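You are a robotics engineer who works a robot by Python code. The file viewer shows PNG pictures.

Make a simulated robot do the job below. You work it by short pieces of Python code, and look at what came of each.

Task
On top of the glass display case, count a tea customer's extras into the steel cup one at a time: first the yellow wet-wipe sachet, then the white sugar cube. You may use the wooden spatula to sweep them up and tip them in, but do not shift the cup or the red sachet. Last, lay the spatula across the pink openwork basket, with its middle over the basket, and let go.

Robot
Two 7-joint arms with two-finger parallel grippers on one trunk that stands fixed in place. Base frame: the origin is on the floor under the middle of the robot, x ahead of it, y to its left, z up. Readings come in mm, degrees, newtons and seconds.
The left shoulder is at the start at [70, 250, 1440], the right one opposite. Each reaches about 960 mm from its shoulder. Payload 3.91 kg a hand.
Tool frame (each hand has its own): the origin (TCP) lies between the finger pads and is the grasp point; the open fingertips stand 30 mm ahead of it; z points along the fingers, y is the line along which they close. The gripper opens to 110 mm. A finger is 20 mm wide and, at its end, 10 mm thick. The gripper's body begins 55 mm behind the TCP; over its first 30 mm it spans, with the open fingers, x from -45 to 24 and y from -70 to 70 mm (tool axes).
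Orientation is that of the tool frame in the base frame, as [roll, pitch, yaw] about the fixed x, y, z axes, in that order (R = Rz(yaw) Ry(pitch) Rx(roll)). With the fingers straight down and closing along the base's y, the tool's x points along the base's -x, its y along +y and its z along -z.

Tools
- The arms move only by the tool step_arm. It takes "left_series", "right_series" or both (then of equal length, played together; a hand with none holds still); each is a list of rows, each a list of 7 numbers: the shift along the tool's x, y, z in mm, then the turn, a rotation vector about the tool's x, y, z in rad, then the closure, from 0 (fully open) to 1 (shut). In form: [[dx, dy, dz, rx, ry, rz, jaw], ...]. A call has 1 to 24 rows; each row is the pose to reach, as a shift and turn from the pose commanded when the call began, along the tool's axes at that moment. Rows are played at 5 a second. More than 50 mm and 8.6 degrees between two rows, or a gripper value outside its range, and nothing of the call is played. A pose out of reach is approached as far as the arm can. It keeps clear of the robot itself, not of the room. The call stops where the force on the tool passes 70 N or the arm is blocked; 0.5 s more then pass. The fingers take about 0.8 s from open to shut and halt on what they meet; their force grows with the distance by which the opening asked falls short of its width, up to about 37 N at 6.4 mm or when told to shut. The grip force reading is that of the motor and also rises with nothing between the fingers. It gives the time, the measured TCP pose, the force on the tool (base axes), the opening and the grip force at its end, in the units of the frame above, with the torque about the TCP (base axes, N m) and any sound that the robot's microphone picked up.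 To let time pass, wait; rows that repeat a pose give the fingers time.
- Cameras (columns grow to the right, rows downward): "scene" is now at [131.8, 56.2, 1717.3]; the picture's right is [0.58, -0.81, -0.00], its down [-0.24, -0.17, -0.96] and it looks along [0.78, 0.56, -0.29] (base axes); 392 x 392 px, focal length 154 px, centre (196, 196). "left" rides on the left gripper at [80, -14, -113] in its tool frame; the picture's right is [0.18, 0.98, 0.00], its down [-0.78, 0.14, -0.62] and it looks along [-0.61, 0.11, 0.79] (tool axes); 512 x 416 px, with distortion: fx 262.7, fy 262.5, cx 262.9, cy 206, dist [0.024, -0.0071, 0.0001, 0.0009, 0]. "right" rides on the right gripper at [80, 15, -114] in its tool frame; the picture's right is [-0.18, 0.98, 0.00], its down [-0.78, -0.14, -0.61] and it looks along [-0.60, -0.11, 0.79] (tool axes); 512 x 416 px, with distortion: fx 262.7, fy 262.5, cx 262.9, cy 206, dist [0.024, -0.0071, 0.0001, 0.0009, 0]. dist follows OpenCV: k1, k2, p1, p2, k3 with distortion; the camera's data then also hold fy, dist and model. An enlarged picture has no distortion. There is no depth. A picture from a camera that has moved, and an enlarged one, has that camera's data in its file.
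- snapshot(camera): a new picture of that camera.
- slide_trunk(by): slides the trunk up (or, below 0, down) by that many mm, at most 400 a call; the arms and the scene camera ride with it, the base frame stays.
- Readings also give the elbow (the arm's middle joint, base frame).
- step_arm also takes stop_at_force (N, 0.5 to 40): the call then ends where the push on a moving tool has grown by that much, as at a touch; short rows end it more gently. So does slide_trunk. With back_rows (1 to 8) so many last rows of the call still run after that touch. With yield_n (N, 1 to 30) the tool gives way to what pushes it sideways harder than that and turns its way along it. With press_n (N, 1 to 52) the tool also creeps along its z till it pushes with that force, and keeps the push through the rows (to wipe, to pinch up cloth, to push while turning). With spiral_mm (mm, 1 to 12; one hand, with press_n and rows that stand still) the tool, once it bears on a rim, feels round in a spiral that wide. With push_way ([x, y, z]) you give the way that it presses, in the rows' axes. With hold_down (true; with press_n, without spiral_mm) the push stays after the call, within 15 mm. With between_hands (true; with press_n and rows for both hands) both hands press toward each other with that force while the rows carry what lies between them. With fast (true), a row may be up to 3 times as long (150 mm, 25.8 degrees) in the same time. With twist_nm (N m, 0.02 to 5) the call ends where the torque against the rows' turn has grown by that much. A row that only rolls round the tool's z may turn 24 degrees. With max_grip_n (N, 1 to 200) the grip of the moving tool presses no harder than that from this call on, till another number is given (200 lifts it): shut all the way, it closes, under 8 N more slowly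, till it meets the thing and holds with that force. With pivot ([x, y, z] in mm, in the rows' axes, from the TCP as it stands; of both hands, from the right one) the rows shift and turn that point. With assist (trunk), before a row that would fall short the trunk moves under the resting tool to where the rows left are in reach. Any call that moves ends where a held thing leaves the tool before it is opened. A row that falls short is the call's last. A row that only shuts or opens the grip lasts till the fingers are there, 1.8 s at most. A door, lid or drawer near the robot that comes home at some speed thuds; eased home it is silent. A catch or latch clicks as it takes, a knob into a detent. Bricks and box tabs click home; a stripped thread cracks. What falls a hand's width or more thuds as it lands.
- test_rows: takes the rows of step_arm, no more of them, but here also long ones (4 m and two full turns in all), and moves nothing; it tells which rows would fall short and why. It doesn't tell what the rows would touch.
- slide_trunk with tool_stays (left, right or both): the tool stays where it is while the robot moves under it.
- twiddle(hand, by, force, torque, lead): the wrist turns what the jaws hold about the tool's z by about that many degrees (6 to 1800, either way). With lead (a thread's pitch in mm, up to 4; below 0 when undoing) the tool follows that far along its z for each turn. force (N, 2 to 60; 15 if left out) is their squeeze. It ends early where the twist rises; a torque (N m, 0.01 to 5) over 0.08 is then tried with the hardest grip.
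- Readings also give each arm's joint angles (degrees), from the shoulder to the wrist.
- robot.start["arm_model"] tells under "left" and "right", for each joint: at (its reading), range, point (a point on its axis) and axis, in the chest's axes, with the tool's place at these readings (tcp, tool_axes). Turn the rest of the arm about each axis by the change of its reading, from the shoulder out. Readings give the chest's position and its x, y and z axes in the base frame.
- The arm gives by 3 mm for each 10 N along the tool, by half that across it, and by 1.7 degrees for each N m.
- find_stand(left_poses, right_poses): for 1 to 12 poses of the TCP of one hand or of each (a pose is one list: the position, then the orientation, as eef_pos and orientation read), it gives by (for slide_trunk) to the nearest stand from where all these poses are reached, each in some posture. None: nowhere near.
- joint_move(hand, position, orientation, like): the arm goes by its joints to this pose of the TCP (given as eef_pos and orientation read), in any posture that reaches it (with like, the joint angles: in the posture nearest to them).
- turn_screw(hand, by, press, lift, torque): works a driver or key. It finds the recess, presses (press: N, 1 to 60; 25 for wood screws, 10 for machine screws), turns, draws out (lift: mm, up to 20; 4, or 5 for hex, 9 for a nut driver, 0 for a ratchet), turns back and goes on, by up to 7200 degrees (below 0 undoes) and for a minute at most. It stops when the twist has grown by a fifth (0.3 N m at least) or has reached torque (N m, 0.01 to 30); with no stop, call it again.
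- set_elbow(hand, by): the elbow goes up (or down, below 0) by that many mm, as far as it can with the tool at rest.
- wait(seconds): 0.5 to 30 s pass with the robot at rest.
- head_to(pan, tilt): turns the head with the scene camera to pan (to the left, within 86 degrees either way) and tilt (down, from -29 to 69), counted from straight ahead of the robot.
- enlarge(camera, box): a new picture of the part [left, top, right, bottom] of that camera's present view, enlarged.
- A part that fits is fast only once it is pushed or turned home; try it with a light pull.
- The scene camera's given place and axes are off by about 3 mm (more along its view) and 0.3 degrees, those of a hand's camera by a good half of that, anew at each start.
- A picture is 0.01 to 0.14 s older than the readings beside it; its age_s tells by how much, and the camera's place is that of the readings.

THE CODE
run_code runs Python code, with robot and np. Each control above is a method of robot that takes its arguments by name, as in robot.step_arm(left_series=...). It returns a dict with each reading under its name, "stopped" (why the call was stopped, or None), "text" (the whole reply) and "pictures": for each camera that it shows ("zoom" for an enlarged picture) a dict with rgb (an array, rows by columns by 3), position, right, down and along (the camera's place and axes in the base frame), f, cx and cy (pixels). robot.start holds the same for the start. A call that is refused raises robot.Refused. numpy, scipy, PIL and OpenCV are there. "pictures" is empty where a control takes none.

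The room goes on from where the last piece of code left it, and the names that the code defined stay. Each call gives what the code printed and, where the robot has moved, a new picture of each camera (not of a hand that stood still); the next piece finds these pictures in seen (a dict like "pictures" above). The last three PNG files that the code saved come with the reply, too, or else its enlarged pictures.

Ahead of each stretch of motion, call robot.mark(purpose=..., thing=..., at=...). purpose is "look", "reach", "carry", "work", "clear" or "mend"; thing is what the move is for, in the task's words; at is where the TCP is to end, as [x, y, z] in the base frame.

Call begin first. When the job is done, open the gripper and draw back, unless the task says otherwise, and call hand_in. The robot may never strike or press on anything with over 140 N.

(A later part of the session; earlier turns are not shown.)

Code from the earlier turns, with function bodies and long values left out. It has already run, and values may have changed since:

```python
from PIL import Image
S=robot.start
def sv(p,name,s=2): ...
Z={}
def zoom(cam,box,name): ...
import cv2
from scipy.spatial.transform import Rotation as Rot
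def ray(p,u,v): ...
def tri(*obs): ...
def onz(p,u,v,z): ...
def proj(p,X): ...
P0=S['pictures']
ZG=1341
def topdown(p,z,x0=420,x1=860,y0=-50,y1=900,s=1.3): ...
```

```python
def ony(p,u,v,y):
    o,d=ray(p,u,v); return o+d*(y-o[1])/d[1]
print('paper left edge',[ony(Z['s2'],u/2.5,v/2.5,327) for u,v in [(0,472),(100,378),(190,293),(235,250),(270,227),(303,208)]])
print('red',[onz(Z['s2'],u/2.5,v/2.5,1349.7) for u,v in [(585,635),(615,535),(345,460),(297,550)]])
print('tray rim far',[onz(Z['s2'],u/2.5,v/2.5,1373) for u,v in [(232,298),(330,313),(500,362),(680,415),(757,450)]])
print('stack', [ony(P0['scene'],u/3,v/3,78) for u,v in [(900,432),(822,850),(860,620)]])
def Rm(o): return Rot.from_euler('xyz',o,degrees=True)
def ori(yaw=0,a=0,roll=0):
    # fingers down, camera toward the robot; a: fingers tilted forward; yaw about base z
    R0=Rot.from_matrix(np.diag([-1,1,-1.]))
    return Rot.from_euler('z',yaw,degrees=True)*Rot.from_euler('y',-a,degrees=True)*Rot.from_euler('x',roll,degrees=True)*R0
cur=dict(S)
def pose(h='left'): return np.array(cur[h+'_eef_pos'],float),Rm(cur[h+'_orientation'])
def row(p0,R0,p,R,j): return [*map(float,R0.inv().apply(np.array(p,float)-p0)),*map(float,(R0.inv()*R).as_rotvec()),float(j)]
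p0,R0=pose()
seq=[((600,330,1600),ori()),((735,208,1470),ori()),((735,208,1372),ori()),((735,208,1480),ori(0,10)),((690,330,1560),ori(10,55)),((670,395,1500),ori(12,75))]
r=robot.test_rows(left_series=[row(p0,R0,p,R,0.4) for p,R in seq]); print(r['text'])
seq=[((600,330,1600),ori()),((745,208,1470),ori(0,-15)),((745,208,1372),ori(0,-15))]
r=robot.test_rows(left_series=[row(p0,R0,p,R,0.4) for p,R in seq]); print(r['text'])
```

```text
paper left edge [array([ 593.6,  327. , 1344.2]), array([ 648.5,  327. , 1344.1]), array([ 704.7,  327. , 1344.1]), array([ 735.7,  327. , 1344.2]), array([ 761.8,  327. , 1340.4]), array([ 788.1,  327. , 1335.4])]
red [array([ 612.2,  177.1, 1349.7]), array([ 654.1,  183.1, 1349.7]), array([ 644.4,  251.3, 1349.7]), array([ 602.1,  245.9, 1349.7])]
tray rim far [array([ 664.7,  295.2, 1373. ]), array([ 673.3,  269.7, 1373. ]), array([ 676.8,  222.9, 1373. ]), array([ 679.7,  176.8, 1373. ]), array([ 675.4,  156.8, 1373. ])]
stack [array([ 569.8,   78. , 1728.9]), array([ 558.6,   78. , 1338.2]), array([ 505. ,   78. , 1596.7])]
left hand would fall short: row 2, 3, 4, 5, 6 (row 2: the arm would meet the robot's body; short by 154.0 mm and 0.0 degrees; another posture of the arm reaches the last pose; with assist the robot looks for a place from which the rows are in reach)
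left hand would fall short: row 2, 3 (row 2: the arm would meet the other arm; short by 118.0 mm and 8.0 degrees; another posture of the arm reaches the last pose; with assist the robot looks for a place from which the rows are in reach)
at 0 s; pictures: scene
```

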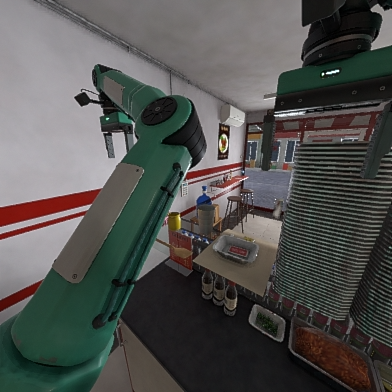

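```python
from scipy.optimize import least_squares
AM=S['arm_model']
def chest():
    return np.array(cur['chest position']),np.array(cur['chest axes']).T
def fk(q,h='left'):
    m=AM[h]; R=np.eye(3); t=np.zeros(3); pts=[]
    for i in range(7):
        a=np.array(m['axis'][i]); a=a/np.linalg.norm(a); p=np.array(m['point'][i])
        pts.append(R@p+t)
        Ri=Rot.from_rotvec(a*np.radians(q[i]-m['at'][i])).as_matrix()
        t=R@(p-Ri@p)+t; R=R@Ri
    c,C=chest()
    T=np.array(m['tool_axes']).T
    return c+C@(R@np.array(m['tcp'])+t), Rot.from_matrix(C@R@T), np.array([c+C@p for p in pts])
q0=np.array(S['left_joint angles'])
p,R,pts=fk(q0); print(p,R.as_euler('xyz',degrees=True)); print(pts)
rng=np.array(AM['left']['range'])
def ik(p,R,qi,fix=None,h='left',w=0.02):
    def f(q):
        a,b,pts=fk(q,h); e=[*(a-p),*((b*R.inv()).as_rotvec()*300),*(w*(q-qi))]
        if fix is not None: e.append(fix(q,pts))
        return e
    s=least_squares(f,np.clip(qi,rng[:,0]+.1,rng[:,1]-.1),bounds=(rng[:,0],rng[:,1]))
    a,b,pts=fk(s.x,h); return s.x,np.linalg.norm(a-p),np.degrees((b*R.inv()).magnitude()),pts
for tgt,R in [((735,208,1470),ori()),((735,208,1372),ori()),((670,395,1500),ori(12,75))]:
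    print(tgt)
    for q3 in (80,60,40,20,0,-20):
        q,e,er,pts=ik(np.array(tgt),R,q0,fix=lambda q,pts:(q[2]-q3)*3)
        print(q3,q,round(e,1),round(er,1),'elbow',pts[3])
```

```text
[ 415.9  571.5 1718.6] [-179.9    0.1 -179.9]
[[  70.7  174.9 1440.8]
 [  70.7  250.5 1440.8]
 [ 151.4  244.9 1529.5]
 [ 337.7  251.4 1739.4]
 [ 371.6  348.1 1801.9]
 [ 415.7  571.7 1908.6]
 [ 415.8  571.7 1853.6]]
(735, 208, 1470)
80 [104.3 -23.   79.3  43.2  92.6 113.4 159. ] 23.6 2.7 elbow [ 434.1  112.4 1537.1]
60 [ 97.8 -23.   63.4  46.1 105.7 115.  158.7] 29.6 1.2 elbow [ 441.2  110.7 1500.8]
40 [ 91.6 -23.   49.9  50.2 116.4 115.  159.5] 37.5 6.3 elbow [ 444.4  108.3 1464.1]
20 [101.9  -4.8  23.2  11.9 154.5 115.  172. ] 65.6 7.8 elbow [ 457.6  224.7 1541.2]
0 [103.7  -3.7  11.5   7.7 164.  115.  172. ] 62.6 10.2 elbow [ 454.1  228.6 1554.7]
-20 [103.1  -4.6   6.6   8.6 164.  115.  172. ] 64.1 12.6 elbow [ 454.7  221.1 1550.7]
(735, 208, 1372)
80 [ 96.  -23.   78.7  44.6  95.7 108.1 158.5] 39.8 4.7 elbow [ 444.2  112.3 1483.8]
60 [ 87.2 -23.   57.2  50.7 113.4 115.  157.7] 31.4 2.9 elbow [ 445.6  109.7 1433.1]
40 [ 80.2 -23.   43.9  56.3 123.6 115.  158.9] 33.0 2.8 elbow [ 441.3  107.  1391.2]
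20 [ 73.7 -23.   33.   62.3 131.1 115.  160.9] 33.9 7.9 elbow [ 433.   104.3 1352.7]
0 [ 79.9  -7.1  10.5  38.8 164.  115.  172. ] 77.7 6.9 elbow [ 465.4  204.4 1390.6]
-20 [ 77.6  -7.1   5.4  42.4 164.  115.  172. ] 76.8 10.6 elbow [ 462.9  202.9 1375.1]
(670, 395, 1500)
80 [ 81.7 -23.   62.5 108.9 160.8  87.7 119.1] 61.4 7.3 elbow [ 443.3  110.6 1396.2]
60 [ 70.4 -23.   48.2 112.8 162.9  86.1 131.6] 28.7 3.3 elbow [ 427.6  108.  1327.9]
40 [ 63.9 -23.   39.1 115.2 161.4  84.1 139.7] 2.0 0.2 elbow [ 412.7  105.8 1290.7]
20 [ 55.8 -12.   23.8 115.2 164.   87.8 156.7] 9.0 2.8 elbow [ 406.1  175.5 1235.1]
0 [ 51.4  -2.1  11.1 115.1 164.   89.6 172. ] 23.6 7.1 elbow [ 395.6  239.7 1206.9]
-20 [ 51.1   0.2   7.7 115.6 164.   91.3 172. ] 32.7 8.7 elbow [ 394.5  254.7 1205.1]
at 0 s; pictures: none, as the robot has not moved
```

```python
import itertools
def scan(tgt,R,q3s,h='left'):
    out=[]
    for q3 in q3s:
        sols=[]
        for q5,q6,q7 in [(-50,80,90),(-50,80,-90),(50,80,90),(50,80,-90),(120,-80,90),(-120,-80,-90),(120,-80,-90),(-120,-80,90)]:
            qi=np.array([100,20,q3,60,q5,q6,q7.__float__()])
            q,e,er,pts=ik(np.array(tgt,float),R,qi,fix=lambda q,pts:(q[2]-q3)*3,w=0.002)
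            if e<1 and er<0.5 and not any(np.abs(q-s).max()<3 for s in sols):
                sols.append(q); print(q3,q,'elbow',pts[3]); out.append(q)
    return out
for tgt,R in [((735,208,1470),ori()),((735,208,1372),ori()),((670,395,1500),ori(12,75))]:
    print(tgt); scan(tgt,R,(146,130,-146,-120,-100,-80,-60,-30))
```

```text
(735, 208, 1470)
146 [130.  -19.3 146.   55.3  37.3  85.5 165.7] elbow [ 373.2  128.6 1673.3]
146 [ 130.   -19.3  146.    55.3 -142.7  -85.5  -14.3] elbow [ 373.3  128.8 1673.3]
-146 [ 130.    11.9 -146.    55.3  -32.7   84.1 -160.4] elbow [ 382.9  321.7 1681.4]
-146 [ 130.    11.8 -146.    55.3  147.3  -84.1   19.6] elbow [ 382.9  321.7 1681.3]
-120 [ 121.2   19.8 -120.    55.3  -56.1   92.9 -151.4] elbow [ 402.8  369.8 1630.2]
-120 [ 121.2   19.8 -120.    55.3  123.9  -92.9   28.5] elbow [ 402.9  369.7 1630.1]
-100 [ 112.7   22.7 -100.    55.3  -72.2  101.  -147.5] elbow [ 419.5  386.7 1583. ]
-100 [ 112.7   22.7 -100.    55.3  107.8 -101.1   32.5] elbow [ 419.5  386.6 1583.1]
-80 [ 103.8   22.7  -80.    55.3  -88.   109.8 -145.9] elbow [ 435.7  386.6 1534. ]
-80 [ 103.8   22.7  -80.    55.3   92.  -109.8   34.1] elbow [ 435.7  386.6 1534.1]
(735, 208, 1372)
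146 [125.1 -22.1 146.   63.4  41.2  75.  162.3] elbow [ 386.8  110.4 1643.1]
146 [ 125.1  -22.1  146.    63.3 -138.8  -75.   -17.8] elbow [ 386.8  110.6 1643.1]
-146 [ 125.1   14.2 -146.    63.4  -36.8   73.4 -157. ] elbow [ 399.6  337.5 1652.1]
-146 [ 125.1   14.2 -146.    63.3  143.2  -73.4   23. ] elbow [ 399.7  337.5 1652. ]
-120 [ 115.    23.2 -120.    63.4  -60.8   84.1 -147.4] elbow [ 414.4  391.9 1590. ]
-120 [ 115.    23.1 -120.    63.3  119.3  -84.1   32.5] elbow [ 414.5  391.9 1590. ]
-100 [ 105.4   26.4 -100.    63.4  -76.4   93.5 -143.8] elbow [ 425.7  410.4 1534.8]
-100 [ 105.4   26.3 -100.    63.3  103.7  -93.5   36.2] elbow [ 425.7  410.3 1534.9]
-80 [  95.3   26.3  -80.    63.4  -91.3  103.2 -142.7] elbow [ 436.   410.4 1478.1]
-80 [  95.3   26.3  -80.    63.3   88.7 -103.2   37.3] elbow [ 436.   410.3 1478.2]
-60 [  85.7   23.2  -60.    63.4 -107.3  113.1 -144.4] elbow [ 445.   391.9 1422.5]
-60 [  85.7   23.2  -60.    63.3   72.7 -113.1   35.6] elbow [ 445.   391.9 1422.6]
(670, 395, 1500)
146 [ 148.4  -19.2  146.   115.4  -27.1  -40.2 -129.6] elbow [ 284.6  129.7 1757.1]
146 [148.4 -19.2 146.  115.3 152.9  40.2  50.4] elbow [ 284.5  129.7 1757.2]
-146 [ 148.4   56.8 -146.   115.3 -146.7   51.   -84.8] elbow [ 204.3  579.3 1626.5]
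-146 [ 148.4   56.8 -146.   115.3   33.3  -51.    95.2] elbow [ 204.3  579.2 1626.7]
-120 [ 129.2   65.5 -120.   115.3   33.8  -58.6   81.4] elbow [ 217.5  607.5 1547.8]
-120 [ 129.2   65.6 -120.   115.3 -146.3   58.6  -98.6] elbow [ 217.5  607.5 1547.6]
-100 [ 112.8   67.9 -100.   115.3   33.1  -62.6   74.3] elbow [ 227.4  613.8 1503.1]
-100 [ 112.8   67.9 -100.   115.3 -146.9   62.6 -105.7] elbow [ 227.4  613.8 1502.9]
-80 [  96.1   67.9  -80.   115.3 -148.    66.3 -112. ] elbow [ 237.9  613.8 1462.1]
-80 [ 96.1  67.9 -80.  115.3  32.1 -66.3  68. ] elbow [ 238.   613.8 1462.2]
-60 [  79.7   65.6  -60.   115.3 -149.5   70.1 -118.8] elbow [ 250.9  607.5 1418.2]
-60 [ 79.7  65.5 -60.  115.3  30.5 -70.1  61.2] elbow [ 250.9  607.5 1418.3]
-30 [  58.    54.6  -30.   115.3 -154.5   77.9 -133.9] elbow [ 283.5  570.6 1328.1]
-30 [ 58.   54.6 -30.  115.3  25.5 -77.9  46.1] elbow [ 283.5  570.6 1328.3]
at 0 s; pictures: none, as the robot has not moved
```

```python
print('wall/floor',[onz(P0['left'],u/2.5,v/2.5,0) for u,v in [(1140,0),(1072,130),(1000,268),(835,612)]])
yw=onz(P0['left'],1072/2.5,130/2.5,0)[1]
print('ceiling',[ony(P0['scene'],u/3,v/3,yw) for u,v in [(130,0),(385,130),(600,250)]])
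print('stack top',[ony(P0['scene'],u/3,v/3,y) for u,v in [(900,432),(885,450)] for y in (78,60,40)])
r=robot.enlarge(camera='scene',box=[260,100,392,232]); sv(r['pictures']['zoom'],'a.png',2); Z['s5']=r['pictures']['zoom']
```

```text
wall/floor [array([ 166. , 1584.8,   -0. ]), array([ 413.9, 1578.8,    0. ]), array([ 742.8, 1571.5,    0. ]), array([2099. , 1591.3,    0. ])]
ceiling [array([ 617.4, 1578.8, 2615.7]), array([1199.3, 1578.8, 2648.2]), array([2370.1, 1578.8, 2669.4])]
stack top [array([ 569.8,   78. , 1728.9]), array([ 208.1,   60. , 1719.3]), array([-193.7,   40. , 1708.7]), array([ 456.2,   78. , 1716.2]), array([ 188.3,   60. , 1717.1]), array([-109.3,   40. , 1718.1])]
at 0 s; pictures: a.png
```

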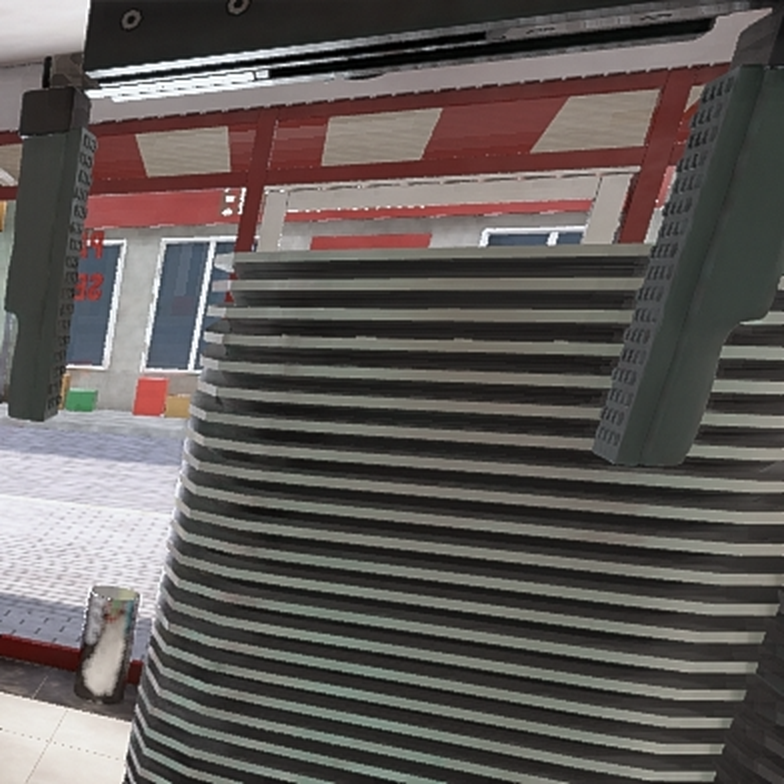

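```python
from scipy.optimize import minimize
import time
def rodr(a,t):
    K=np.array([[0,-a[2],a[1]],[a[2],0,-a[0]],[-a[1],a[0],0]]); return np.eye(3)+np.sin(t)[:,None,None]*K+(1-np.cos(t))[:,None,None]*(K@K)
def fkb(Q,h='left'):
    m=AM[h]; n=len(Q); R=np.tile(np.eye(3),(n,1,1)); t=np.zeros((n,3)); pts=[]
    for i in range(7):
        a=np.array(m['axis'][i]); a=a/np.linalg.norm(a); p=np.array(m['point'][i])
        pts.append(R@p+t); Ri=rodr(a,np.radians(Q[:,i]-m['at'][i]))
        t=np.einsum('nij,nj->ni',R,p-Ri@p)+t; R=R@Ri
    c,C=chest()
    return c+(R@np.array(m['tcp'])+t)@C.T, C@R@np.array(m['tool_axes']).T, c+np.stack(pts,1)@C.T
pE=np.array([705,235,1530.]); 
qE,e,er,pts=ik(pE,ori(),np.array([115,23,-115,60,115,-88,33.]),fix=lambda q,pts:(q[2]+115)*3,w=0.002); print(qE,e,er,pts[3])
ts=np.linspace(0,1,17)[:,None]
def seg(a,b):
    P,R,pts=fkb(a+(b-a)*ts); d=P[-1]-P[0]; s=np.clip((P-P[0])@d/(d@d),0,1)
    dev=np.linalg.norm(P-P[0]-s[:,None]*d,axis=1)
    return P,R,pts,dev
def cost(v,qs=q0,qe=None):
    qe=qE if qe is None else qe
    V=[qs,*v.reshape(-1,7),qe]; c=0
    for a,b in zip(V[:-1],V[1:]):
        P,R,pts,dev=seg(a,b)
        c+=np.linalg.norm(np.diff(P,axis=0),axis=1).sum()+0.3*np.linalg.norm(np.diff(pts[:,3],axis=0),axis=1).sum()+1.5*np.abs(b-a).max()
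        c+=0.5*np.linalg.norm(np.diff(pts[:,5],axis=0),axis=1).sum()
        c+=5*np.maximum(dev-150,0).sum()+5*np.maximum(min(P[0,2],P[-1,2])-25-P[:,2],0).sum()
        c+=5*np.maximum(1490-pts[:,3,2],0).sum()+5*np.maximum(225-pts[:,3,1],0).sum()+5*np.maximum(228-P[:,1],0).sum()+5*np.maximum(228-pts[:,5,1],0).sum()+5*np.maximum(1600-pts[:,5,2],0).sum()
    return c
best=[]
t0=time.time()
for v0 in [np.array([110,10,-10,40,70,0,65.]),np.array([120,40,-30,50,100,-30,60.]),np.array([115,30,30,40,20,-20,90.])]:
    s=minimize(cost,v0,method='Powell',bounds=list(zip(rng[:,0]+5,rng[:,1]-5)),options=dict(maxfev=2500)); best.append((s.fun,s.x)); print(s.fun,s.x,time.time()-t0)
v=min(best,key=lambda b:b[0])[1]
for a,b in [(q0,v),(v,qE)]:
    P,R,pts,dev=seg(a,b)
    for i in range(0,17,2): print(P[i],'z',np.round(R[i][:,2],2).tolist(),'elb',pts[i,3],'wr',pts[i,5],round(dev[i]))
    print()
```

```text
[ 125.1   24.2 -115.    57.9  121.5  -99.6   29.3] 9.61991684955937e-06 2.2228721378423374e-06 [ 380.1  398.  1648. ]
3084.7403870957023 [ 98.6  66.6   3.   38.9 127.8 -71.2 145.8] 1.8630445003509521
3217.87724894294 [100.2  76.8 -18.5  51.5 159.  -47.9 110.8] 4.254239082336426
3080.299295468616 [ 95.3  61.4   3.7  33.6 138.1 -72.1 148. ] 6.0007476806640625
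[ 415.9  571.5 1718.6] z [0.0, -0.0, -1.0] elb [ 337.7  251.4 1739.4] wr [ 415.7  571.7 1908.6] 0
[ 423.5  707.4 1727.6] z [0.1, 0.44, -0.89] elb [ 359.   306.4 1713.1] wr [ 404.   624.7 1897.5] 53
[ 414.4  821.1 1772.3] z [0.1, 0.8, -0.59] elb [ 372.   359.8 1681. ] wr [ 396.1  668.6 1884.3] 72
[ 401.6  893.9 1839.8] z [0.04, 0.99, -0.15] elb [ 375.9  410.7 1644.8] wr [ 393.6  706.1 1867.8] 97
[ 400.2  919.9 1907.4] z [0.02, 0.95, 0.32] elb [ 370.2  458.2 1606.9] wr [ 396.2  740.2 1845.9] 139
[ 416.   907.7 1950.6] z [0.08, 0.7, 0.71] elb [ 354.9  501.8 1569.3] wr [ 401.5  773.8 1816.5] 153
[ 441.3  874.6 1952.9] z [0.19, 0.34, 0.92] elb [ 330.5  540.6 1534.1] wr [ 404.9  809.4 1778.2] 132
[ 459.4  838.6 1911.8] z [0.31, -0.05, 0.95] elb [ 298.   574.3 1503.3] wr [ 400.6  847.7 1731.3] 79
[ 453.7  812.5 1837.4] z [0.37, -0.4, 0.84] elb [ 258.4  602.3 1478.4] wr [ 382.6  888.4 1678.4] 0

[ 453.7  812.5 1837.4] z [0.37, -0.4, 0.84] elb [ 258.4  602.3 1478.4] wr [ 382.6  888.4 1678.4] 0
[ 541.9  702.3 1847.7] z [0.45, -0.62, 0.64] elb [ 287.4  582.9 1495.2] wr [ 455.8  819.5 1725.4] 78
[ 612.2  585.8 1838.3] z [0.48, -0.79, 0.39] elb [ 313.1  560.8 1514.2] wr [ 521.9  736.1 1765.1] 132
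[ 663.2  472.9 1809.2] z [0.45, -0.89, 0.08] elb [ 335.   536.3 1534.9] wr [ 578.4  642.2 1793.5] 158
[ 695.7  373.2 1762.6] z [0.38, -0.89, -0.24] elb [ 352.7  510.2 1556.7] wr [ 623.5  543.2 1807.5] 159
[ 712.5  295.5 1703.6] z [0.29, -0.79, -0.54] elb [ 366.1  482.8 1579.3] wr [ 657.3  446.  1805.5] 137
[ 717.5  245.6 1639.4] z [0.19, -0.59, -0.78] elb [ 375.1  454.7 1602.2] wr [ 680.7  358.  1788.1] 98
[ 714.1  225.9 1578.6] z [0.1, -0.32, -0.94] elb [ 379.7  426.3 1625.2] wr [ 695.9  285.9 1758. ] 49
[ 705.  235. 1530.] z [-0.0, 0.0, -1.0] elb [ 380.1  398.  1648. ] wr [ 705.  235. 1720.] 0
at 0 s; pictures: none, as the robot has not moved
```

```python
def cost2(v):
    V=[q0,*v.reshape(-1,7),qE]; c=0
    for a,b in zip(V[:-1],V[1:]):
        P,R,pts,dev=seg(a,b)
        c+=1.5*np.linalg.norm(np.diff(P,axis=0),axis=1).sum()+0.15*np.linalg.norm(np.diff(pts[:,3],axis=0),axis=1).sum()+1.0*np.abs(b-a).max()
        c+=0.3*np.linalg.norm(np.diff(pts[:,5],axis=0),axis=1).sum()
        c+=5*np.maximum(dev-150,0).sum()+5*np.maximum(min(P[0,2],P[-1,2])-25-P[:,2],0).sum()
        E=pts[:,3]; de=np.hypot(np.maximum(467-E[:,0],0),np.maximum(E[:,2]-1350,0))
        c+=5*np.maximum(140-de,0).sum()+5*np.maximum(225-pts[:,3,1],0).sum()+5*np.maximum(228-P[:,1],0).sum()+5*np.maximum(228-pts[:,5,1],0).sum()+5*np.maximum(1600-pts[:,5,2],0).sum()+5*np.maximum(1530-P[:,2],0).sum()
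    return c
rs=np.random.RandomState(0); res=[]
for k in range(14):
    v0=np.array([rs.uniform(85,140),rs.uniform(0,70),rs.uniform(-90,70),rs.uniform(15,100),rs.uniform(-20,150),rs.uniform(-80,90),rs.uniform(0,150)])
    s=minimize(cost2,v0,method='L-BFGS-B',bounds=list(zip(rng[:,0]+5,rng[:,1]-5)),options=dict(maxfun=1500,eps=1e-3)); res.append((s.fun,s.x))
res.sort(key=lambda b:b[0])
for f,x in res[:8]: print(round(f),x)
print(cost2(v))
v2=res[0][1]
for a,b in [(q0,v2),(v2,qE)]:
    P,R,pts,dev=seg(a,b)
    for i in range(0,17,2): print(P[i],'z',np.round(R[i][:,2],2).tolist(),'elb',pts[i,3],'wr',pts[i,5],round(dev[i]))
    print()
```

```text
2948 [ 73.8  69.7  -2.1  39.5 156.9 -61.8 140.9]
2948 [ 77.1  67.7  -0.6  36.8 152.5 -63.4 141.8]
2955 [ 82.7  64.8  -1.1  33.2 145.5 -58.8  47.3]
2956 [ 78.7  66.1   2.6  35.4 143.7 -62.5 138.7]
2965 [ 83.1  62.    3.1  33.9 142.5 -60.8  65.6]
2991 [ 80.5  62.2  11.7  35.2 126.3 -62.    5.7]
3017 [ 82.3  62.9  18.9  33.6 120.8 -74.4  65.6]
3020 [ 81.9  63.1  14.9  36.1 118.1 -64.9  18.7]
3176.7437611405776
[ 415.9  571.5 1718.6] z [0.0, -0.0, -1.0] elb [ 337.7  251.4 1739.4] wr [ 415.7  571.7 1908.6] 0
[ 430.3  711.9 1705. ] z [0.09, 0.4, -0.91] elb [ 370.5  313.5 1698.8] wr [ 413.4  635.  1877.9] 35
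[ 424.4  832.1 1727.1] z [0.07, 0.77, -0.64] elb [ 389.5  373.5 1649.8] wr [ 411.2  686.  1847.8] 56
[ 414.8  912.8 1776.5] z [0.02, 0.98, -0.21] elb [ 393.   430.  1596.8] wr [ 411.8  727.3 1817.2] 95
[ 419.4  946.5 1831.5] z [0.02, 0.97, 0.25] elb [ 380.7  482.  1544.4] wr [ 415.5  762.6 1783.8] 139
[ 443.4  940.4 1865.7] z [0.12, 0.76, 0.64] elb [ 353.7  528.3 1497. ] wr [ 419.7  795.8 1744.8] 150
[ 475.1  911.5 1861.4] z [0.29, 0.43, 0.85] elb [ 314.1  568.1 1458.8] wr [ 419.1  829.6 1699.4] 126
[ 493.8  877.6 1818.3] z [0.46, 0.07, 0.89] elb [ 264.9  600.7 1432.7] wr [ 407.   865.3 1649.8] 73
[ 481.6  850.6 1751.7] z [0.55, -0.27, 0.79] elb [ 209.9  625.5 1421.1] wr [ 377.6  902.5 1601.4] 0

[ 481.6  850.6 1751.7] z [0.55, -0.27, 0.79] elb [ 209.9  625.5 1421.1] wr [ 377.6  902.5 1601.4] 0
[ 584.   743.4 1736.1] z [0.59, -0.5, 0.63] elb [ 251.4  607.8 1429.1] wr [ 471.2  839.4 1617.1] 66
[ 660.4  622.9 1716.9] z [0.57, -0.72, 0.41] elb [ 289.8  585.8 1445.2] wr [ 552.9  759.4 1640. ] 106
[ 708.8  501.3 1691. ] z [0.48, -0.87, 0.13] elb [ 323.3  560.1 1468.5] wr [ 618.2  666.5 1666. ] 119
[ 732.2  391.9 1657.3] z [0.35, -0.92, -0.17] elb [ 350.5  531.3 1498. ] wr [ 665.1  566.5 1690.5] 110
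[ 736.7  305.7 1617.7] z [0.22, -0.85, -0.48] elb [ 370.3  500.1 1532.2] wr [ 694.   466.5 1709.4] 85
[ 730.   250.3 1577.7] z [0.12, -0.65, -0.75] elb [ 382.   467.1 1569.6] wr [ 707.4  373.7 1720.3] 52
[ 718.4  227.7 1545.4] z [0.05, -0.35, -0.93] elb [ 385.3  432.9 1608.7] wr [ 709.6  294.8 1723. ] 22
[ 705.  235. 1530.] z [-0.0, 0.0, -1.0] elb [ 380.1  398.  1648. ] wr [ 705.  235. 1720.] 0
at 0 s; pictures: none, as the robot has not moved
```

```python
def upd(r):
    global cur
    for k in r:
        if k not in('pictures',): cur[k]=r[k]
    print('stopped:',r.get('stopped'),'| t',r.get('time_s'),'pos',r.get('left_eef_pos'),'ori',r.get('left_orientation'),'F',r.get('left_force'),'open',r.get('left_opening'),'gf',r.get('left_gripper_force'),'q',r.get('left_joint angles'),'elb',r.get('left_elbow'),'chest',r.get('chest position'))
    extra=[l for l in r['text'].split('\n') if not l.startswith(('left_','right_','time_s','chest','trunk','head'))]
    print(extra)
    return r
pE=np.array([715,225,1520.])
qE,e,er,pts=ik(pE,ori(),qE,fix=lambda q,pts:(q[2]+122)*3,w=0.002); print(qE,e,er,pts[3])
v=np.array([88,63,0,34,140,-62,65.])
ok=True
for a,b in [(q0,v),(v,qE)]:
    P,R,pts,dev=seg(a,b); print('dev',dev.max(),'min z',P[:,2].min(),'min y',P[:,1].min(),'elb min z',pts[:,3,2].min()); ok&=dev.max()<185
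pv,Rv,_=fk(v); print(pv,Rv.as_euler('xyz',degrees=True))
if ok:
    robot.mark(purpose='reach',thing='yellow wet-wipe sachet',at=pE.tolist())
    r=upd(robot.joint_move(hand='left',position=pv.tolist(),orientation=Rv.as_euler('xyz',degrees=True).tolist(),like=v.tolist()))
    qa=np.array(r['left_joint angles'])
    P,R,pts,dev=seg(qa,qE); print('dev',dev.max(),'min z',P[:,2].min(),'min y',P[:,1].min())
    if r['stopped'] is None and np.abs(qa-v).max()<25 and dev.max()<190:
        r=upd(robot.joint_move(hand='left',position=pE.tolist(),orientation=ori().as_euler('xyz',degrees=True).tolist(),like=qE.tolist()))
```

```text
[ 126.5   21.1 -122.    56.   126.9  -96.2   27.2] 4.684003999957166e-06 8.322641507635708e-07 [ 381.8  378.6 1658.1]
dev 156.0285862812418 min z 1715.5029823392804 min y 571.5157162281051 elb min z 1454.506908108151
dev 158.0552218948023 min z 1519.9999981091667 min y 209.97704054314738 elb min z 1454.506908108151
[ 506.1  843.2 1792.7] [ -27.   -25.4 -154.8]
Traceback (most recent call last):
  File "code12", line 19, in <module>
    r=upd(robot.joint_move(hand='left',position=pv.tolist(),orientation=Rv.as_euler('xyz',degrees=True).tolist(),like=v.tolist()))
          ~~~~~~~~~~~~~~~~^^^^^^^^^^^^^^^^^^^^^^^^^^^^^^^^^^^^^^^^^^^^^^^^^^^^^^^^^^^^^^^^^^^^^^^^^^^^^^^^^^^^^^^^^^^^^^^^^^^^^^^
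Refused: it found no way there; nothing moved
at 0 s; pictures: scene
```

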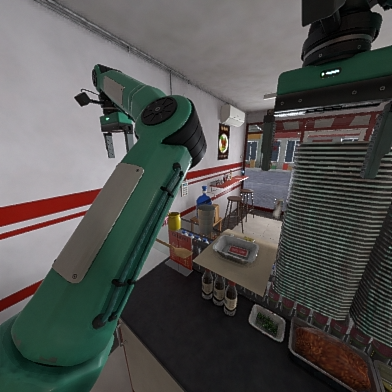

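```python
p0,R0=pose()
def testq(V,tail=[((735,208,1450),ori()),((735,208,1372),ori())],n=10):
    seq=[]
    for a,b in zip(V[:-1],V[1:]):
        P,R,pts=fkb(a+(b-a)*np.linspace(0,1,n+1)[1:,None])
        seq+= [(P[i],Rot.from_matrix(R[i])) for i in range(n)]
    seq+=tail
    try: print(robot.test_rows(left_series=[row(p0,R0,p,R,0) for p,R in seq])['text'])
    except robot.Refused as e: print('ref',e)
testq([q0,v,qE])
testq([q0,np.array([73.8,69.7,-2.1,39.5,156.9,-61.8,140.9]),qE])
testq([q0,np.array([80.5,62.2,11.7,35.2,126.3,-62,5.7]),qE])
testq([q0,np.array([110,30,-10,40,80,0,65.]),qE])
```

```text
left hand would fall short: row 9 (row 9: joint 4 at its end (1 is at the shoulder); short by 39.0 mm and 262.0 degrees; another posture of the arm reaches the last pose; with assist the robot looks for a place from which the rows are in reach)
left hand would fall short: row 11 (row 11: joint 1, 7 at its end (1 is at the shoulder); short by 92.0 mm and 261.0 degrees; another posture of the arm reaches the last pose; with assist the robot looks for a place from which the rows are in reach)
left hand would fall short: row 9, 17, 18, 19, 20, 21, 22 (row 9: the arm is stretched; short by 39.0 mm and 269.0 degrees; another posture of the arm reaches the last pose; with assist the robot looks for a place from which the rows are in reach)
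left hand would fall short: row 10 (row 10: the arm is stretched; short by 88.0 mm and 314.0 degrees; another posture of the arm reaches the last pose; with assist the robot looks for a place from which the rows are in reach)
at 0 s; pictures: scene
```

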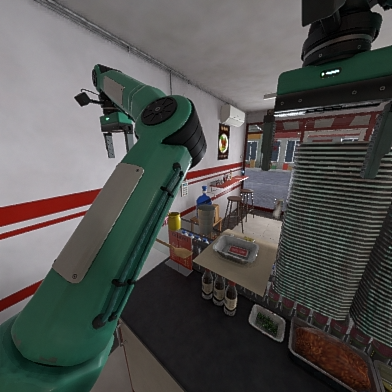

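```python
import io,contextlib
def unwrap(rows):
    prev=np.zeros(3)
    for r in rows:
        w=np.array(r[3:6]); n=np.linalg.norm(w)
        if n>1e-6:
            c=[w,w*(n-2*np.pi)/n]; w=min(c,key=lambda x:np.linalg.norm(x-prev))
        r[3:6]=map(float,w); prev=w
    return rows
def test(seq,**k):
    p0,R0=pose()
    try: return robot.test_rows(left_series=unwrap([row(p0,R0,p,R,0) for p,R in seq]),**k)['text']
    except robot.Refused as e: return 'ref '+str(e)
tail=[((705,240,1560),ori()),((735,208,1450),ori()),((735,208,1372),ori())]
t0=time.time()
print('direct',test(tail)[:160],time.time()-t0)
for name,vias in {
 'fwd':[((700,450,1750),ori(0,80))],
 'fwd2':[((780,450,1850),ori(15,110))],
 'fwd3':[((700,650,1850),ori(35,110))],
 'left':[((450,850,1850),ori(0,0,90)),((750,600,1800),ori(0,90))],
 'left-':[((450,850,1850),ori(0,0,-90)),((750,600,1800),ori(0,90))],
 'out':[((650,650,1600),ori())],
 'out2':[((650,650,1600),ori(0,60))],
 'yaw':[((650,500,1650),ori(-90,0))],
 'yaw2':[((650,500,1650),ori(-40,70))],
}.items():
    print(name,test(vias+tail)[:170],round(time.time()-t0))
print(ori(0,0,90).as_matrix()[:,2])
```

```text
direct left hand would fall short: row 1, 2, 3 (row 1: the arm would meet the other arm; short by 33.0 mm and 0.0 degrees; another posture of the arm reaches the last  0.20986342430114746
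fwd left hand would fall short: row 2, 3, 4 (row 2: the arm would meet the other arm; short by 26.0 mm and 7.0 degrees; another posture of the arm reaches the last pose; with 0
fwd2 left hand would fall short: row 2, 3, 4 (row 2: the arm would meet the robot's body; short by 226.0 mm and 69.0 degrees; another posture of the arm reaches the last pose; 1
fwd3 left hand would fall short: row 2, 3, 4 (row 2: the arm would meet the other arm; short by 33.0 mm and 7.0 degrees; another posture of the arm reaches the last pose; with 1
left left hand would fall short: row 3, 4, 5 (row 3: the arm would meet the other arm; short by 30.0 mm and 6.0 degrees; another posture of the arm reaches the last pose; with 1
left- left hand would fall short: row 1, 2, 3, 4, 5 (row 1: joint 6 at its end (1 is at the shoulder); short by 269.0 mm and 78.0 degrees; another posture of the arm reaches th 2
out left hand would fall short: row 1, 2, 3, 4 (row 1: joint 6 at its end (1 is at the shoulder); short by 23.0 mm and 0.0 degrees; another posture of the arm reaches the las 2
out2 left hand would fall short: row 2, 3, 4 (row 2: the arm would meet the other arm; short by 21.0 mm and 3.0 degrees; another posture of the arm reaches the last pose; with 3
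yaw left hand would fall short: row 2, 3, 4 (row 2: the arm would meet the other arm; short by 25.0 mm and 8.0 degrees; another posture of the arm reaches the last pose; with 3
yaw2 left hand would fall short: row 2, 3, 4 (row 2: the arm would meet the other arm; short by 18.0 mm and 5.0 degrees; another posture of the arm reaches the last pose; with 3
[ 0.  1. -0.]
at 0 s; pictures: scene
```

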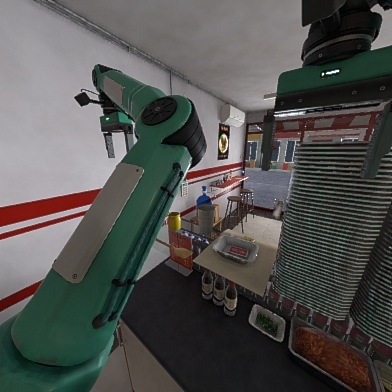

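```python
def unwrap(rows):
    prev=np.zeros(3)
    for r in rows:
        w=np.array(r[3:6]); n=np.linalg.norm(w)
        if np.linalg.norm(prev)>5 and n<0.03:
            w=prev/np.linalg.norm(prev)*2*np.pi
        elif n>1e-6:
            c=[w,w*(n-2*np.pi)/n]; w=min(c,key=lambda x:np.linalg.norm(x-prev))
        r[3:6]=map(float,w); prev=w
    return rows
def qseq(V,n=10):
    seq=[]
    for a,b in zip(V[:-1],V[1:]):
        P,R,pts=fkb(a+(b-a)*np.linspace(0,1,n+1)[1:,None])
        seq+= [(P[i],Rot.from_matrix(R[i])) for i in range(n)]
    return seq
tail=[((735,208,1450),ori()),((735,208,1372),ori())]
for vv in [v,np.array([73.8,69.7,-2.1,39.5,156.9,-61.8,140.9]),np.array([110,30,-10,40,80,0,65.]),np.array([90,60,0,45,120,-50,90.])]:
    print(vv,test(qseq([q0,vv,qE])+tail)[:200])
qE1,e,er,pts=ik(pE,ori(),np.array([126,21,-122,56,-53,96,-153.]),fix=lambda q,pts:(q[2]+122)*3,w=0.002); print(qE1,e,er,pts[3])
def cost3(v,qe):
    V=[q0,*v.reshape(-1,7),qe]; c=0
    for a,b in zip(V[:-1],V[1:]):
        P,R,pts,dev=seg(a,b)
        ang=np.arccos(np.clip((np.einsum('nij,nij->n',R[1:],R[:-1])-1)/2,-1,1)).sum()
        c+=1.0*np.linalg.norm(np.diff(P,axis=0),axis=1).sum()+0.15*np.linalg.norm(np.diff(pts[:,3],axis=0),axis=1).sum()+1.0*np.abs(b-a).max()+200*ang
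        E=pts[:,3]; de=np.hypot(np.maximum(467-E[:,0],0),np.maximum(E[:,2]-1350,0))
        c+=5*np.maximum(140-de,0).sum()+5*np.maximum(225-pts[:,3,1],0).sum()+5*np.maximum(222-P[:,1],0).sum()+5*np.maximum(222-pts[:,5,1],0).sum()+5*np.maximum(1600-pts[:,5,2],0).sum()+5*np.maximum(1518-P[:,2],0).sum()
    return c
for qe in (qE,qE1):
    res=[]
    for k in range(4):
        v0=np.concatenate([q0+(qe-q0)*f+rs.normal(0,25,7) for f in (.25,.5,.75)]); v0[[5,12,19]]=rs.normal(0,20,3); v0[[0,7,14]]=100
        lo=np.tile(rng[:,0]+5,3);hi=np.tile(rng[:,1]-5,3)
        s=minimize(cost3,np.clip(v0,lo,hi),args=(qe,),method='L-BFGS-B',bounds=list(zip(lo,hi)),options=dict(maxfun=3500,eps=1e-3)); res.append((s.fun,s.x))
    res.sort(key=lambda b:b[0]); print([round(f) for f,x in res]); V=[q0,*res[0][1].reshape(-1,7),qe]
    for q in V: a,b,pts=fk(q); print(q,a,np.round(b.as_matrix()[:,2],2).tolist(),pts[3])
    print(test(qseq(V,5)+tail)[:200])
    if qe is qE: VA=V
    else: VB=V
```

```text
[ 88.  63.   0.  34. 140. -62.  65.] every row is in reach
[ 73.8  69.7  -2.1  39.5 156.9 -61.8 140.9] every row is in reach
[110.  30. -10.  40.  80.   0.  65.] left hand would fall short: row 15, 16, 17, 18, 19, 20, 21, 22 (row 15: joint 3, 7 at its end (1 is at the shoulder); short by 83.0 mm and 19.0 degrees; another posture of the arm reaches the last pos
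[ 90.  60.   0.  45. 120. -50.  90.] left hand would fall short: row 8, 9, 10, 11, 12, 13, 14, 15, 16, 17, 18, 19, 20, 21, 22 (row 8: joint 7 at its end (1 is at the shoulder); short by 4.0 mm and 1.0 degrees; another posture of the arm 
[ 126.5   21.1 -122.    56.1  -53.1   96.2 -152.7] 5.071292918864471e-07 6.125415108538363e-08 [ 381.7  378.7 1658.1]
[2707, 2715, 2749, 2815]
[137.7  -2.7  80.3  67.1  46.6 115.1 101.3] [ 415.9  571.5 1718.6] [0.0, -0.0, -1.0] [ 337.7  251.4 1739.4]
[94.7 -0.5 28.5 35.  37.9 64.1 80.7] [ 753.2  515.5 1776.1] [-0.08, 0.88, 0.46] [ 468.   256.8 1491.1]
[ 94.3  23.9 -24.5  35.4  72.7  -1.5  61.2] [ 897.3  474.5 1799.4] [0.81, 0.09, 0.57] [ 437.4  404.9 1486.8]
[111.5  37.6 -76.1  42.3 110.3 -53.3  42.9] [ 854.5  387.9 1695.9] [0.84, -0.45, -0.3] [ 374.8  479.2 1565.8]
[ 126.5   21.1 -122.    56.   126.9  -96.2   27.2] [ 715.  225. 1520.] [0.0, 0.0, -1.0] [ 381.8  378.6 1658.1]
left hand would fall short: row 14, 15, 16, 17, 18, 19, 20, 21, 22 (row 14: joint 3, 7 at its end (1 is at the shoulder); short by 37.0 mm and 14.0 degrees; another posture of the arm reaches the last
[1726, 1755, 1829, 1904]
[137.7  -2.7  80.3  67.1  46.6 115.1 101.3] [ 415.9  571.5 1718.6] [0.0, -0.0, -1.0] [ 337.7  251.4 1739.4]
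[106.   -3.5  25.6 125.5  16.6 110.   27. ] [ 135.   368.2 1606.1] [-0.29, -0.07, -0.95] [ 450.   235.  1568.4]
[101.3  46.  -20.3 130.   -5.1 110.  -46.5] [ 148.1  263.2 1596.2] [-0.33, -0.2, -0.92] [ 344.3  533.5 1514.7]
[ 130.    60.4  -88.7  110.2  -35.6  110.  -109.2] [ 377.5  273.3 1570.4] [-0.25, -0.24, -0.94] [ 235.2  588.3 1579.5]
[ 126.5   21.1 -122.    56.1  -53.1   96.2 -152.7] [ 715.  225. 1520.] [-0.0, -0.0, -1.0] [ 381.7  378.7 1658.1]
left hand would fall short: row 4 (row 4: the arm would meet the robot's body; short by 71.0 mm and 2.0 degrees; another posture of the arm reaches the last pose; with assist the robot looks for a pla
at 0 s; pictures: scene
```

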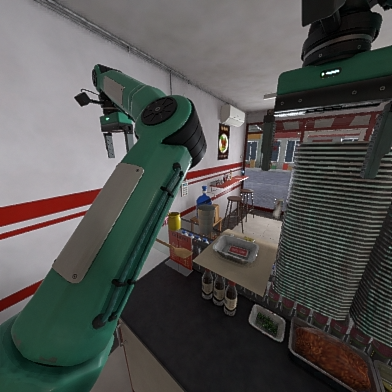

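```python
tail=[((715,225,1520),ori()),((735,208,1372),ori())]
def cand(x):
    R1=Rot.from_rotvec(np.radians(x[3:6]))*ori(); R2=Rot.from_rotvec(np.radians(x[9:12]))*ori(); R3=Rot.from_rotvec(np.radians(x[9:12])*0.3)*ori()
    return [(x[0:3],R1),(x[6:9],R2),(np.array([430,330,1640.]),R3)]
def plen(seq):
    P=np.array([pose()[0]]+[np.array(p,float) for p,R in seq]); return np.linalg.norm(np.diff(P,axis=0),axis=1).sum()
found=[];t0=time.time();n=0;why={}
while time.time()-t0<50:
    x=np.array([rs.uniform(50,300),rs.uniform(420,620),rs.uniform(1630,1760),rs.uniform(-25,10),rs.uniform(-10,25),rs.uniform(-10,50),
                rs.uniform(50,220),rs.uniform(260,400),rs.uniform(1610,1720),rs.uniform(-30,5),rs.uniform(0,30),rs.uniform(-10,60)])
    t=test(cand(x)+tail); n+=1
    if t.startswith('every'): found.append((plen(cand(x)+tail),x))
    else:
        k=t.split('(',1)[1].split(';')[0]; why[k]=why.get(k,0)+1
print(n,len(found),why)
found.sort(key=lambda b:b[0])
for f,x in found[:10]: print(round(f),x)
```

```text
119 0 {"row 2: the arm would meet the robot's body": 79, 'row 1: joint 6 at its end (1 is at the shoulder)': 1, 'row 2: joint 1, 6 at its end (1 is at the shoulder)': 9, 'row 1: joint 1, 6 at its end (1 is at the shoulder)': 10, "row 1: the arm would meet the robot's body": 15, 'row 3: the arm would meet the other arm': 1, 'row 2: the arm would meet the other arm': 2, 'row 2: joint 6 at its end (1 is at the shoulder)': 1, "row 3: the arm would meet the robot's body": 1}
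at 0 s; pictures: scene
```

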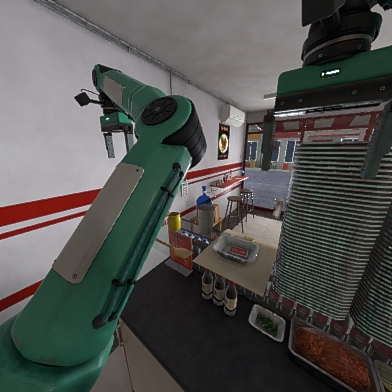

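```python
def bez(m,n=60,qe=None):
    qe=qE if qe is None else qe
    c=2*m-(q0+qe)/2; t=np.linspace(0,1,n+1)[:,None]
    return (1-t)**2*q0+2*t*(1-t)*c+t*t*qe
def rate(m):
    Q=bez(m)
    if (Q<rng[:,0]-1).any() or (Q>rng[:,1]+1).any(): return None
    P,R,pts=fkb(Q); E=pts[:,3]
    de=np.hypot(np.maximum(467-E[:,0],0),np.maximum(E[:,2]-1350,0))
    if de.min()<150 or P[:,1].min()<212 or pts[:,5,1].min()<212 or P[:,2].min()<1510 or pts[:,5,2].min()<1600: return None
    d=np.linalg.norm(np.diff(P,axis=0),axis=1); a=np.degrees(np.arccos(np.clip((np.einsum('nij,nij->n',R[1:],R[:-1])-1)/2,-1,1)))
    return np.maximum(d/48,a/8.2).sum(),d.sum(),a.sum()
C=[]
for k in range(5000):
    m=np.array([rs.uniform(75,115),rs.uniform(35,75),rs.uniform(-40,25),rs.uniform(20,60),rs.uniform(90,150),rs.uniform(-75,-20),rs.uniform(20,130)])
    r_=rate(m)
    if r_: C.append((r_[0]+r_[1]/100,r_,m))
C.sort(key=lambda b:b[0]); print(len(C))
def bseq(m):
    P,R,_=fkb(bez(m,21)); return [(P[i],Rot.from_matrix(R[i])) for i in range(1,21)]+[(pE,ori())]
t0=time.time(); good=[]
for c,r_,m in C[:400:4]:
    if time.time()-t0>55: break
    t=test(bseq(m)+[((735,208,1372),ori())])
    if t.startswith('every'): good.append(m); print(np.array(r_),m)
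print(len(good))
```

```text
2392
[  44.  1178.2  361.1] [ 94.6  40.   -4.1  22.1 129.2 -71.5  60. ]
[  44.6 1182.1  365.9] [ 98.8  39.6 -19.3  20.9 148.1 -55.   95. ]
[  44.3 1252.   363.5] [102.7  44.9 -20.4  21.8 138.9 -47.2  52.9]
[  44.6 1247.7  365.7] [ 93.7  45.5 -13.7  23.  145.1 -23.9  42.7]
[  44.8 1237.3  367.3] [ 99.1  35.  -14.4  30.  131.3 -71.6  95.4]
[  44.7 1255.4  366.3] [100.2  36.1   6.6  20.5 125.8 -27.1  96.8]
[  44.1 1332.4  361.4] [101.3  39.5  11.7  28.3 131.7 -54.1  79.9]
[  44.6 1279.4  366. ] [102.7  42.7 -31.5  23.1 140.8 -61.7  42.1]
[  44.4 1328.5  364.1] [102.1  48.   17.2  25.7  91.8 -71.6  77.4]
[  44.5 1327.9  364.9] [109.1  42.  -23.   28.2 143.1 -31.4  69.6]
[  44.5 1338.6  364.6] [100.8  57.1  -4.3  21.1 129.2 -74.2  64.1]
[  44.6 1336.8  365.3] [112.9  48.3 -10.7  20.2 139.5 -58.1  81.2]
[  44.5 1343.7  364.9] [ 99.1  45.4 -14.3  34.6 131.9 -38.4  50.1]
[  44.5 1341.7  365.2] [ 98.4  44.1 -12.9  38.  132.3 -51.9  75.4]
[  44.7 1327.8  366.7] [101.7  46.5 -27.8  32.  143.2 -49.7  44.8]
[  44.5 1357.7  364.6] [112.7  40.1  -4.4  25.9  93.3 -72.8  67.2]
[  44.5 1368.2  364.6] [104.7  43.6 -19.8  35.2 131.6 -50.5  59.1]
[  44.4 1383.4  361.8] [ 95.   42.2  24.8  36.8 113.2 -71.5  85.8]
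[  46.3 1201.3  379.9] [102.1  36.4 -24.3  21.1 146.  -47.3 121.3]
[  44.4 1390.9  364.1] [100.6  51.2  11.6  25.4 140.3 -74.   63.5]
[  44.9 1350.6  366.8] [ 98.4  57.3  -5.4  22.7 132.8 -57.6  78.5]
[  44.6 1388.7  365.8] [102.6  42.9  12.7  31.2 123.3 -58.1  96.2]
[  44.6 1397.1  363.6] [104.6  47.   11.7  20.9 116.5 -28.4  72.6]
[  44.7 1393.7  366.7] [112.   42.5  -6.   26.  147.  -29.9  54.4]
[  44.9 1377.   362.5] [ 89.5  46.5   6.5  29.3 139.9 -22.3  65.8]
[  44.9 1385.7  368.3] [110.2  41.7   5.8  20.1 141.5 -21.1  55.7]
[  46.6 1221.8  382.5] [ 94.   35.8  -2.9  22.3  98.8 -67.  111.4]
[  44.3 1455.3  363. ] [102.8  41.3  17.1  37.9 118.6 -63.8  87.7]
[  44.5 1437.2  364.8] [104.9  44.1  -3.9  35.6 122.8 -35.2  73.5]
[  44.7 1416.7  366.2] [ 96.1  46.    8.9  35.4 145.5 -57.1  50.3]
[  46.5 1247.4  381. ] [ 96.8  37.5   1.1  33.1 115.  -74.8 121.8]
[  45.2 1376.7  370.5] [112.1  39.3 -36.1  27.7 126.6 -23.2  72.7]
[  46.1 1293.9  378.2] [101.7  48.5  11.1  21.2 103.5 -68.7 112.3]
[  46.2 1289.3  378.6] [100.   43.1 -21.6  30.9 146.6 -22.9 111.5]
[  44.9 1419.4  366.6] [ 94.1  52.  -17.1  43.1 149.4 -38.7  62.1]
[  46.3 1278.4  379.8] [104.   44.3  -7.8  22.7 137.8 -38.2 118.7]
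[  45.  1410.1  369.3] [107.2  41.5  12.5  21.1 136.7 -22.3  48.2]
[  45.3 1384.9  366. ] [ 86.   49.4  -6.   36.4 138.4 -20.1  75.7]
[  45.8 1340.9  375.9] [103.7  50.6 -33.8  25.4 148.4 -72.2  98.3]
[  44.9 1435.3  368.3] [114.4  44.4 -16.3  28.5 122.6 -24.3  73.1]
[  45.1 1418.6  369.9] [114.   49.1 -24.7  28.9 142.2 -69.6  89.5]
[  45.  1428.9  366.2] [ 97.6  62.    1.8  21.9 136.7 -62.2  53.6]
[  45.7 1361.7  374.8] [110.3  45.5 -14.4  26.9 137.8 -40.8  20.4]
[  44.8 1454.5  367.6] [109.3  52.7 -20.6  34.  141.2 -51.   70. ]
[  45.5 1397.2  372.7] [101.6  55.1 -18.8  27.7 130.6 -38.5  82.8]
[  45.4 1414.8  372.2] [114.9  50.6 -31.8  26.2 139.9 -31.2  29.3]
[  45.8 1380.7  372.4] [ 88.   55.4   9.6  31.5  99.2 -73.3  81.7]
[  44.6 1495.5  366.1] [114.6  52.5  -7.1  29.6 140.5 -69.   60.3]
[  44.6 1500.2  365.6] [111.6  49.5   8.6  25.9 131.8 -48.   66.7]
[  45.3 1436.9  371.2] [114.2  37.9   9.8  30.7 112.1 -62.9 106.8]
[  45.3 1434.   371.6] [104.5  46.2 -38.   38.5 141.9 -60.9  73.5]
[  44.9 1483.1  367.8] [105.   49.7 -19.9  43.7 140.1 -60.9  55.2]
[  46.7 1305.   382.9] [ 99.7  35.   14.1  24.8 103.6 -26.5 126.7]
53
at 0 s; pictures: scene
```

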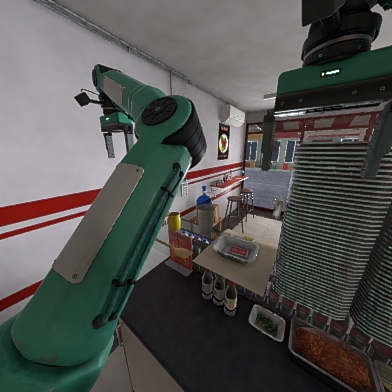

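```python
def resample(seq,mm=46,deg=8.0):
    # seq: dense list of (p,R,jaw) beginning at the present pose -> evenly spaced rows
    P=np.array([s[0] for s in seq],float); d=np.linalg.norm(np.diff(P,axis=0),axis=1)
    a=np.array([np.degrees((s[1].inv()*t[1]).magnitude()) for s,t in zip(seq[:-1],seq[1:])])
    c=np.concatenate([[0],np.cumsum(np.maximum(np.maximum(d/mm,a/deg),1e-6))]); n=max(1,int(np.ceil(c[-1]))); out=[]
    for u in np.linspace(0,c[-1],n+1)[1:]:
        i=min(np.searchsorted(c,u,side='right')-1,len(seq)-2); f=(u-c[i])/(c[i+1]-c[i]); s,t=seq[i],seq[i+1]
        out.append((P[i]+f*(P[i+1]-P[i]), s[1]*Rot.from_rotvec((s[1].inv()*t[1]).as_rotvec()*f), s[2]+f*(t[2]-s[2])))
    return out
def rows_of(seq):
    p0,R0=pose(); return unwrap([row(p0,R0,p,R,j) for p,R,j in seq])
def steps(rows):
    A=np.vstack([np.zeros(7),rows]); D=np.diff(A,axis=0); return np.linalg.norm(D[:,:3],axis=1).max(),np.degrees(np.linalg.norm(D[:,3:6],axis=1)).max()
def jaw(w): return 1-w/110
m=np.array([99,44,-10,30,132,-55,65.]); print(rate(m),test(bseq(m)+[((735,208,1372),ori())]))
P,R,pts=fkb(bez(m,200)); p0,R0=pose(); off=p0-P[0]
dense=[(P[i]+off*(1-i/200),Rot.from_matrix(R[i]),jaw(110-46*max(0,(i-120)/80))) for i in range(201)]
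path=resample(dense,deg=7.8); print(len(path))
A,B=path[:len(path)//2],path[len(path)//2:]
rows=rows_of(A); print(steps(rows)); t=robot.test_rows(left_series=rows)['text']; print(t)
for p,R_,j in path[::4]: print(p,np.round(R_.as_matrix()[:,2],2).tolist())
if t.startswith('every') and len(B)<=24:
    robot.mark(purpose='reach',thing='yellow wet-wipe sachet',at=pE.tolist())
    r=upd(robot.step_arm(left_series=rows))
    rows=rows_of(B); print(steps(rows)); t=robot.test_rows(left_series=rows)['text']; print(t)
    if r['stopped'] is None and t.startswith('every') and r['left_joint angles'][2]<10 and r['left_elbow'][1]>400 and r['left_elbow'][2]>1440:
        r=upd(robot.step_arm(left_series=rows))
```

```text
(np.float64(44.228928868716466), np.float64(1280.353680411421), np.float64(362.6772167234749)) every row is in reach
47
(np.float64(41.79655774128946), np.float64(7.926756155187916))
left hand would fall short: row 20, 21, 22, 23 (row 20: joint 7 at its end (1 is at the shoulder); short by 5.0 mm and 2.0 degrees; another posture of the arm reaches the last pose; with assist the robot looks for a place from which the rows are in reach)
[ 433.8  611.3 1712.5] [0.04, 0.13, -0.99]
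[ 473.8  753.9 1729. ] [0.14, 0.61, -0.78]
[ 500.9  852.2 1783.8] [0.17, 0.92, -0.36]
[ 530.2  891.5 1851.2] [0.21, 0.97, 0.14]
[ 570.8  872.9 1902.1] [0.3, 0.76, 0.58]
[ 620.9  808.9 1914.2] [0.42, 0.35, 0.84]
[ 670.7  715.7 1879.9] [0.53, -0.14, 0.83]
[ 710.1  607.1 1809.4] [0.56, -0.59, 0.59]
[ 733.8  492.2 1724.7] [0.44, -0.88, 0.17]
[ 740.8  380.  1644.7] [0.22, -0.92, -0.31]
[ 733.7  287.  1578.3] [0.03, -0.69, -0.72]
[ 720.6  233.6 1532. ] [-0.03, -0.25, -0.97]
at 0 s; pictures: scene
```

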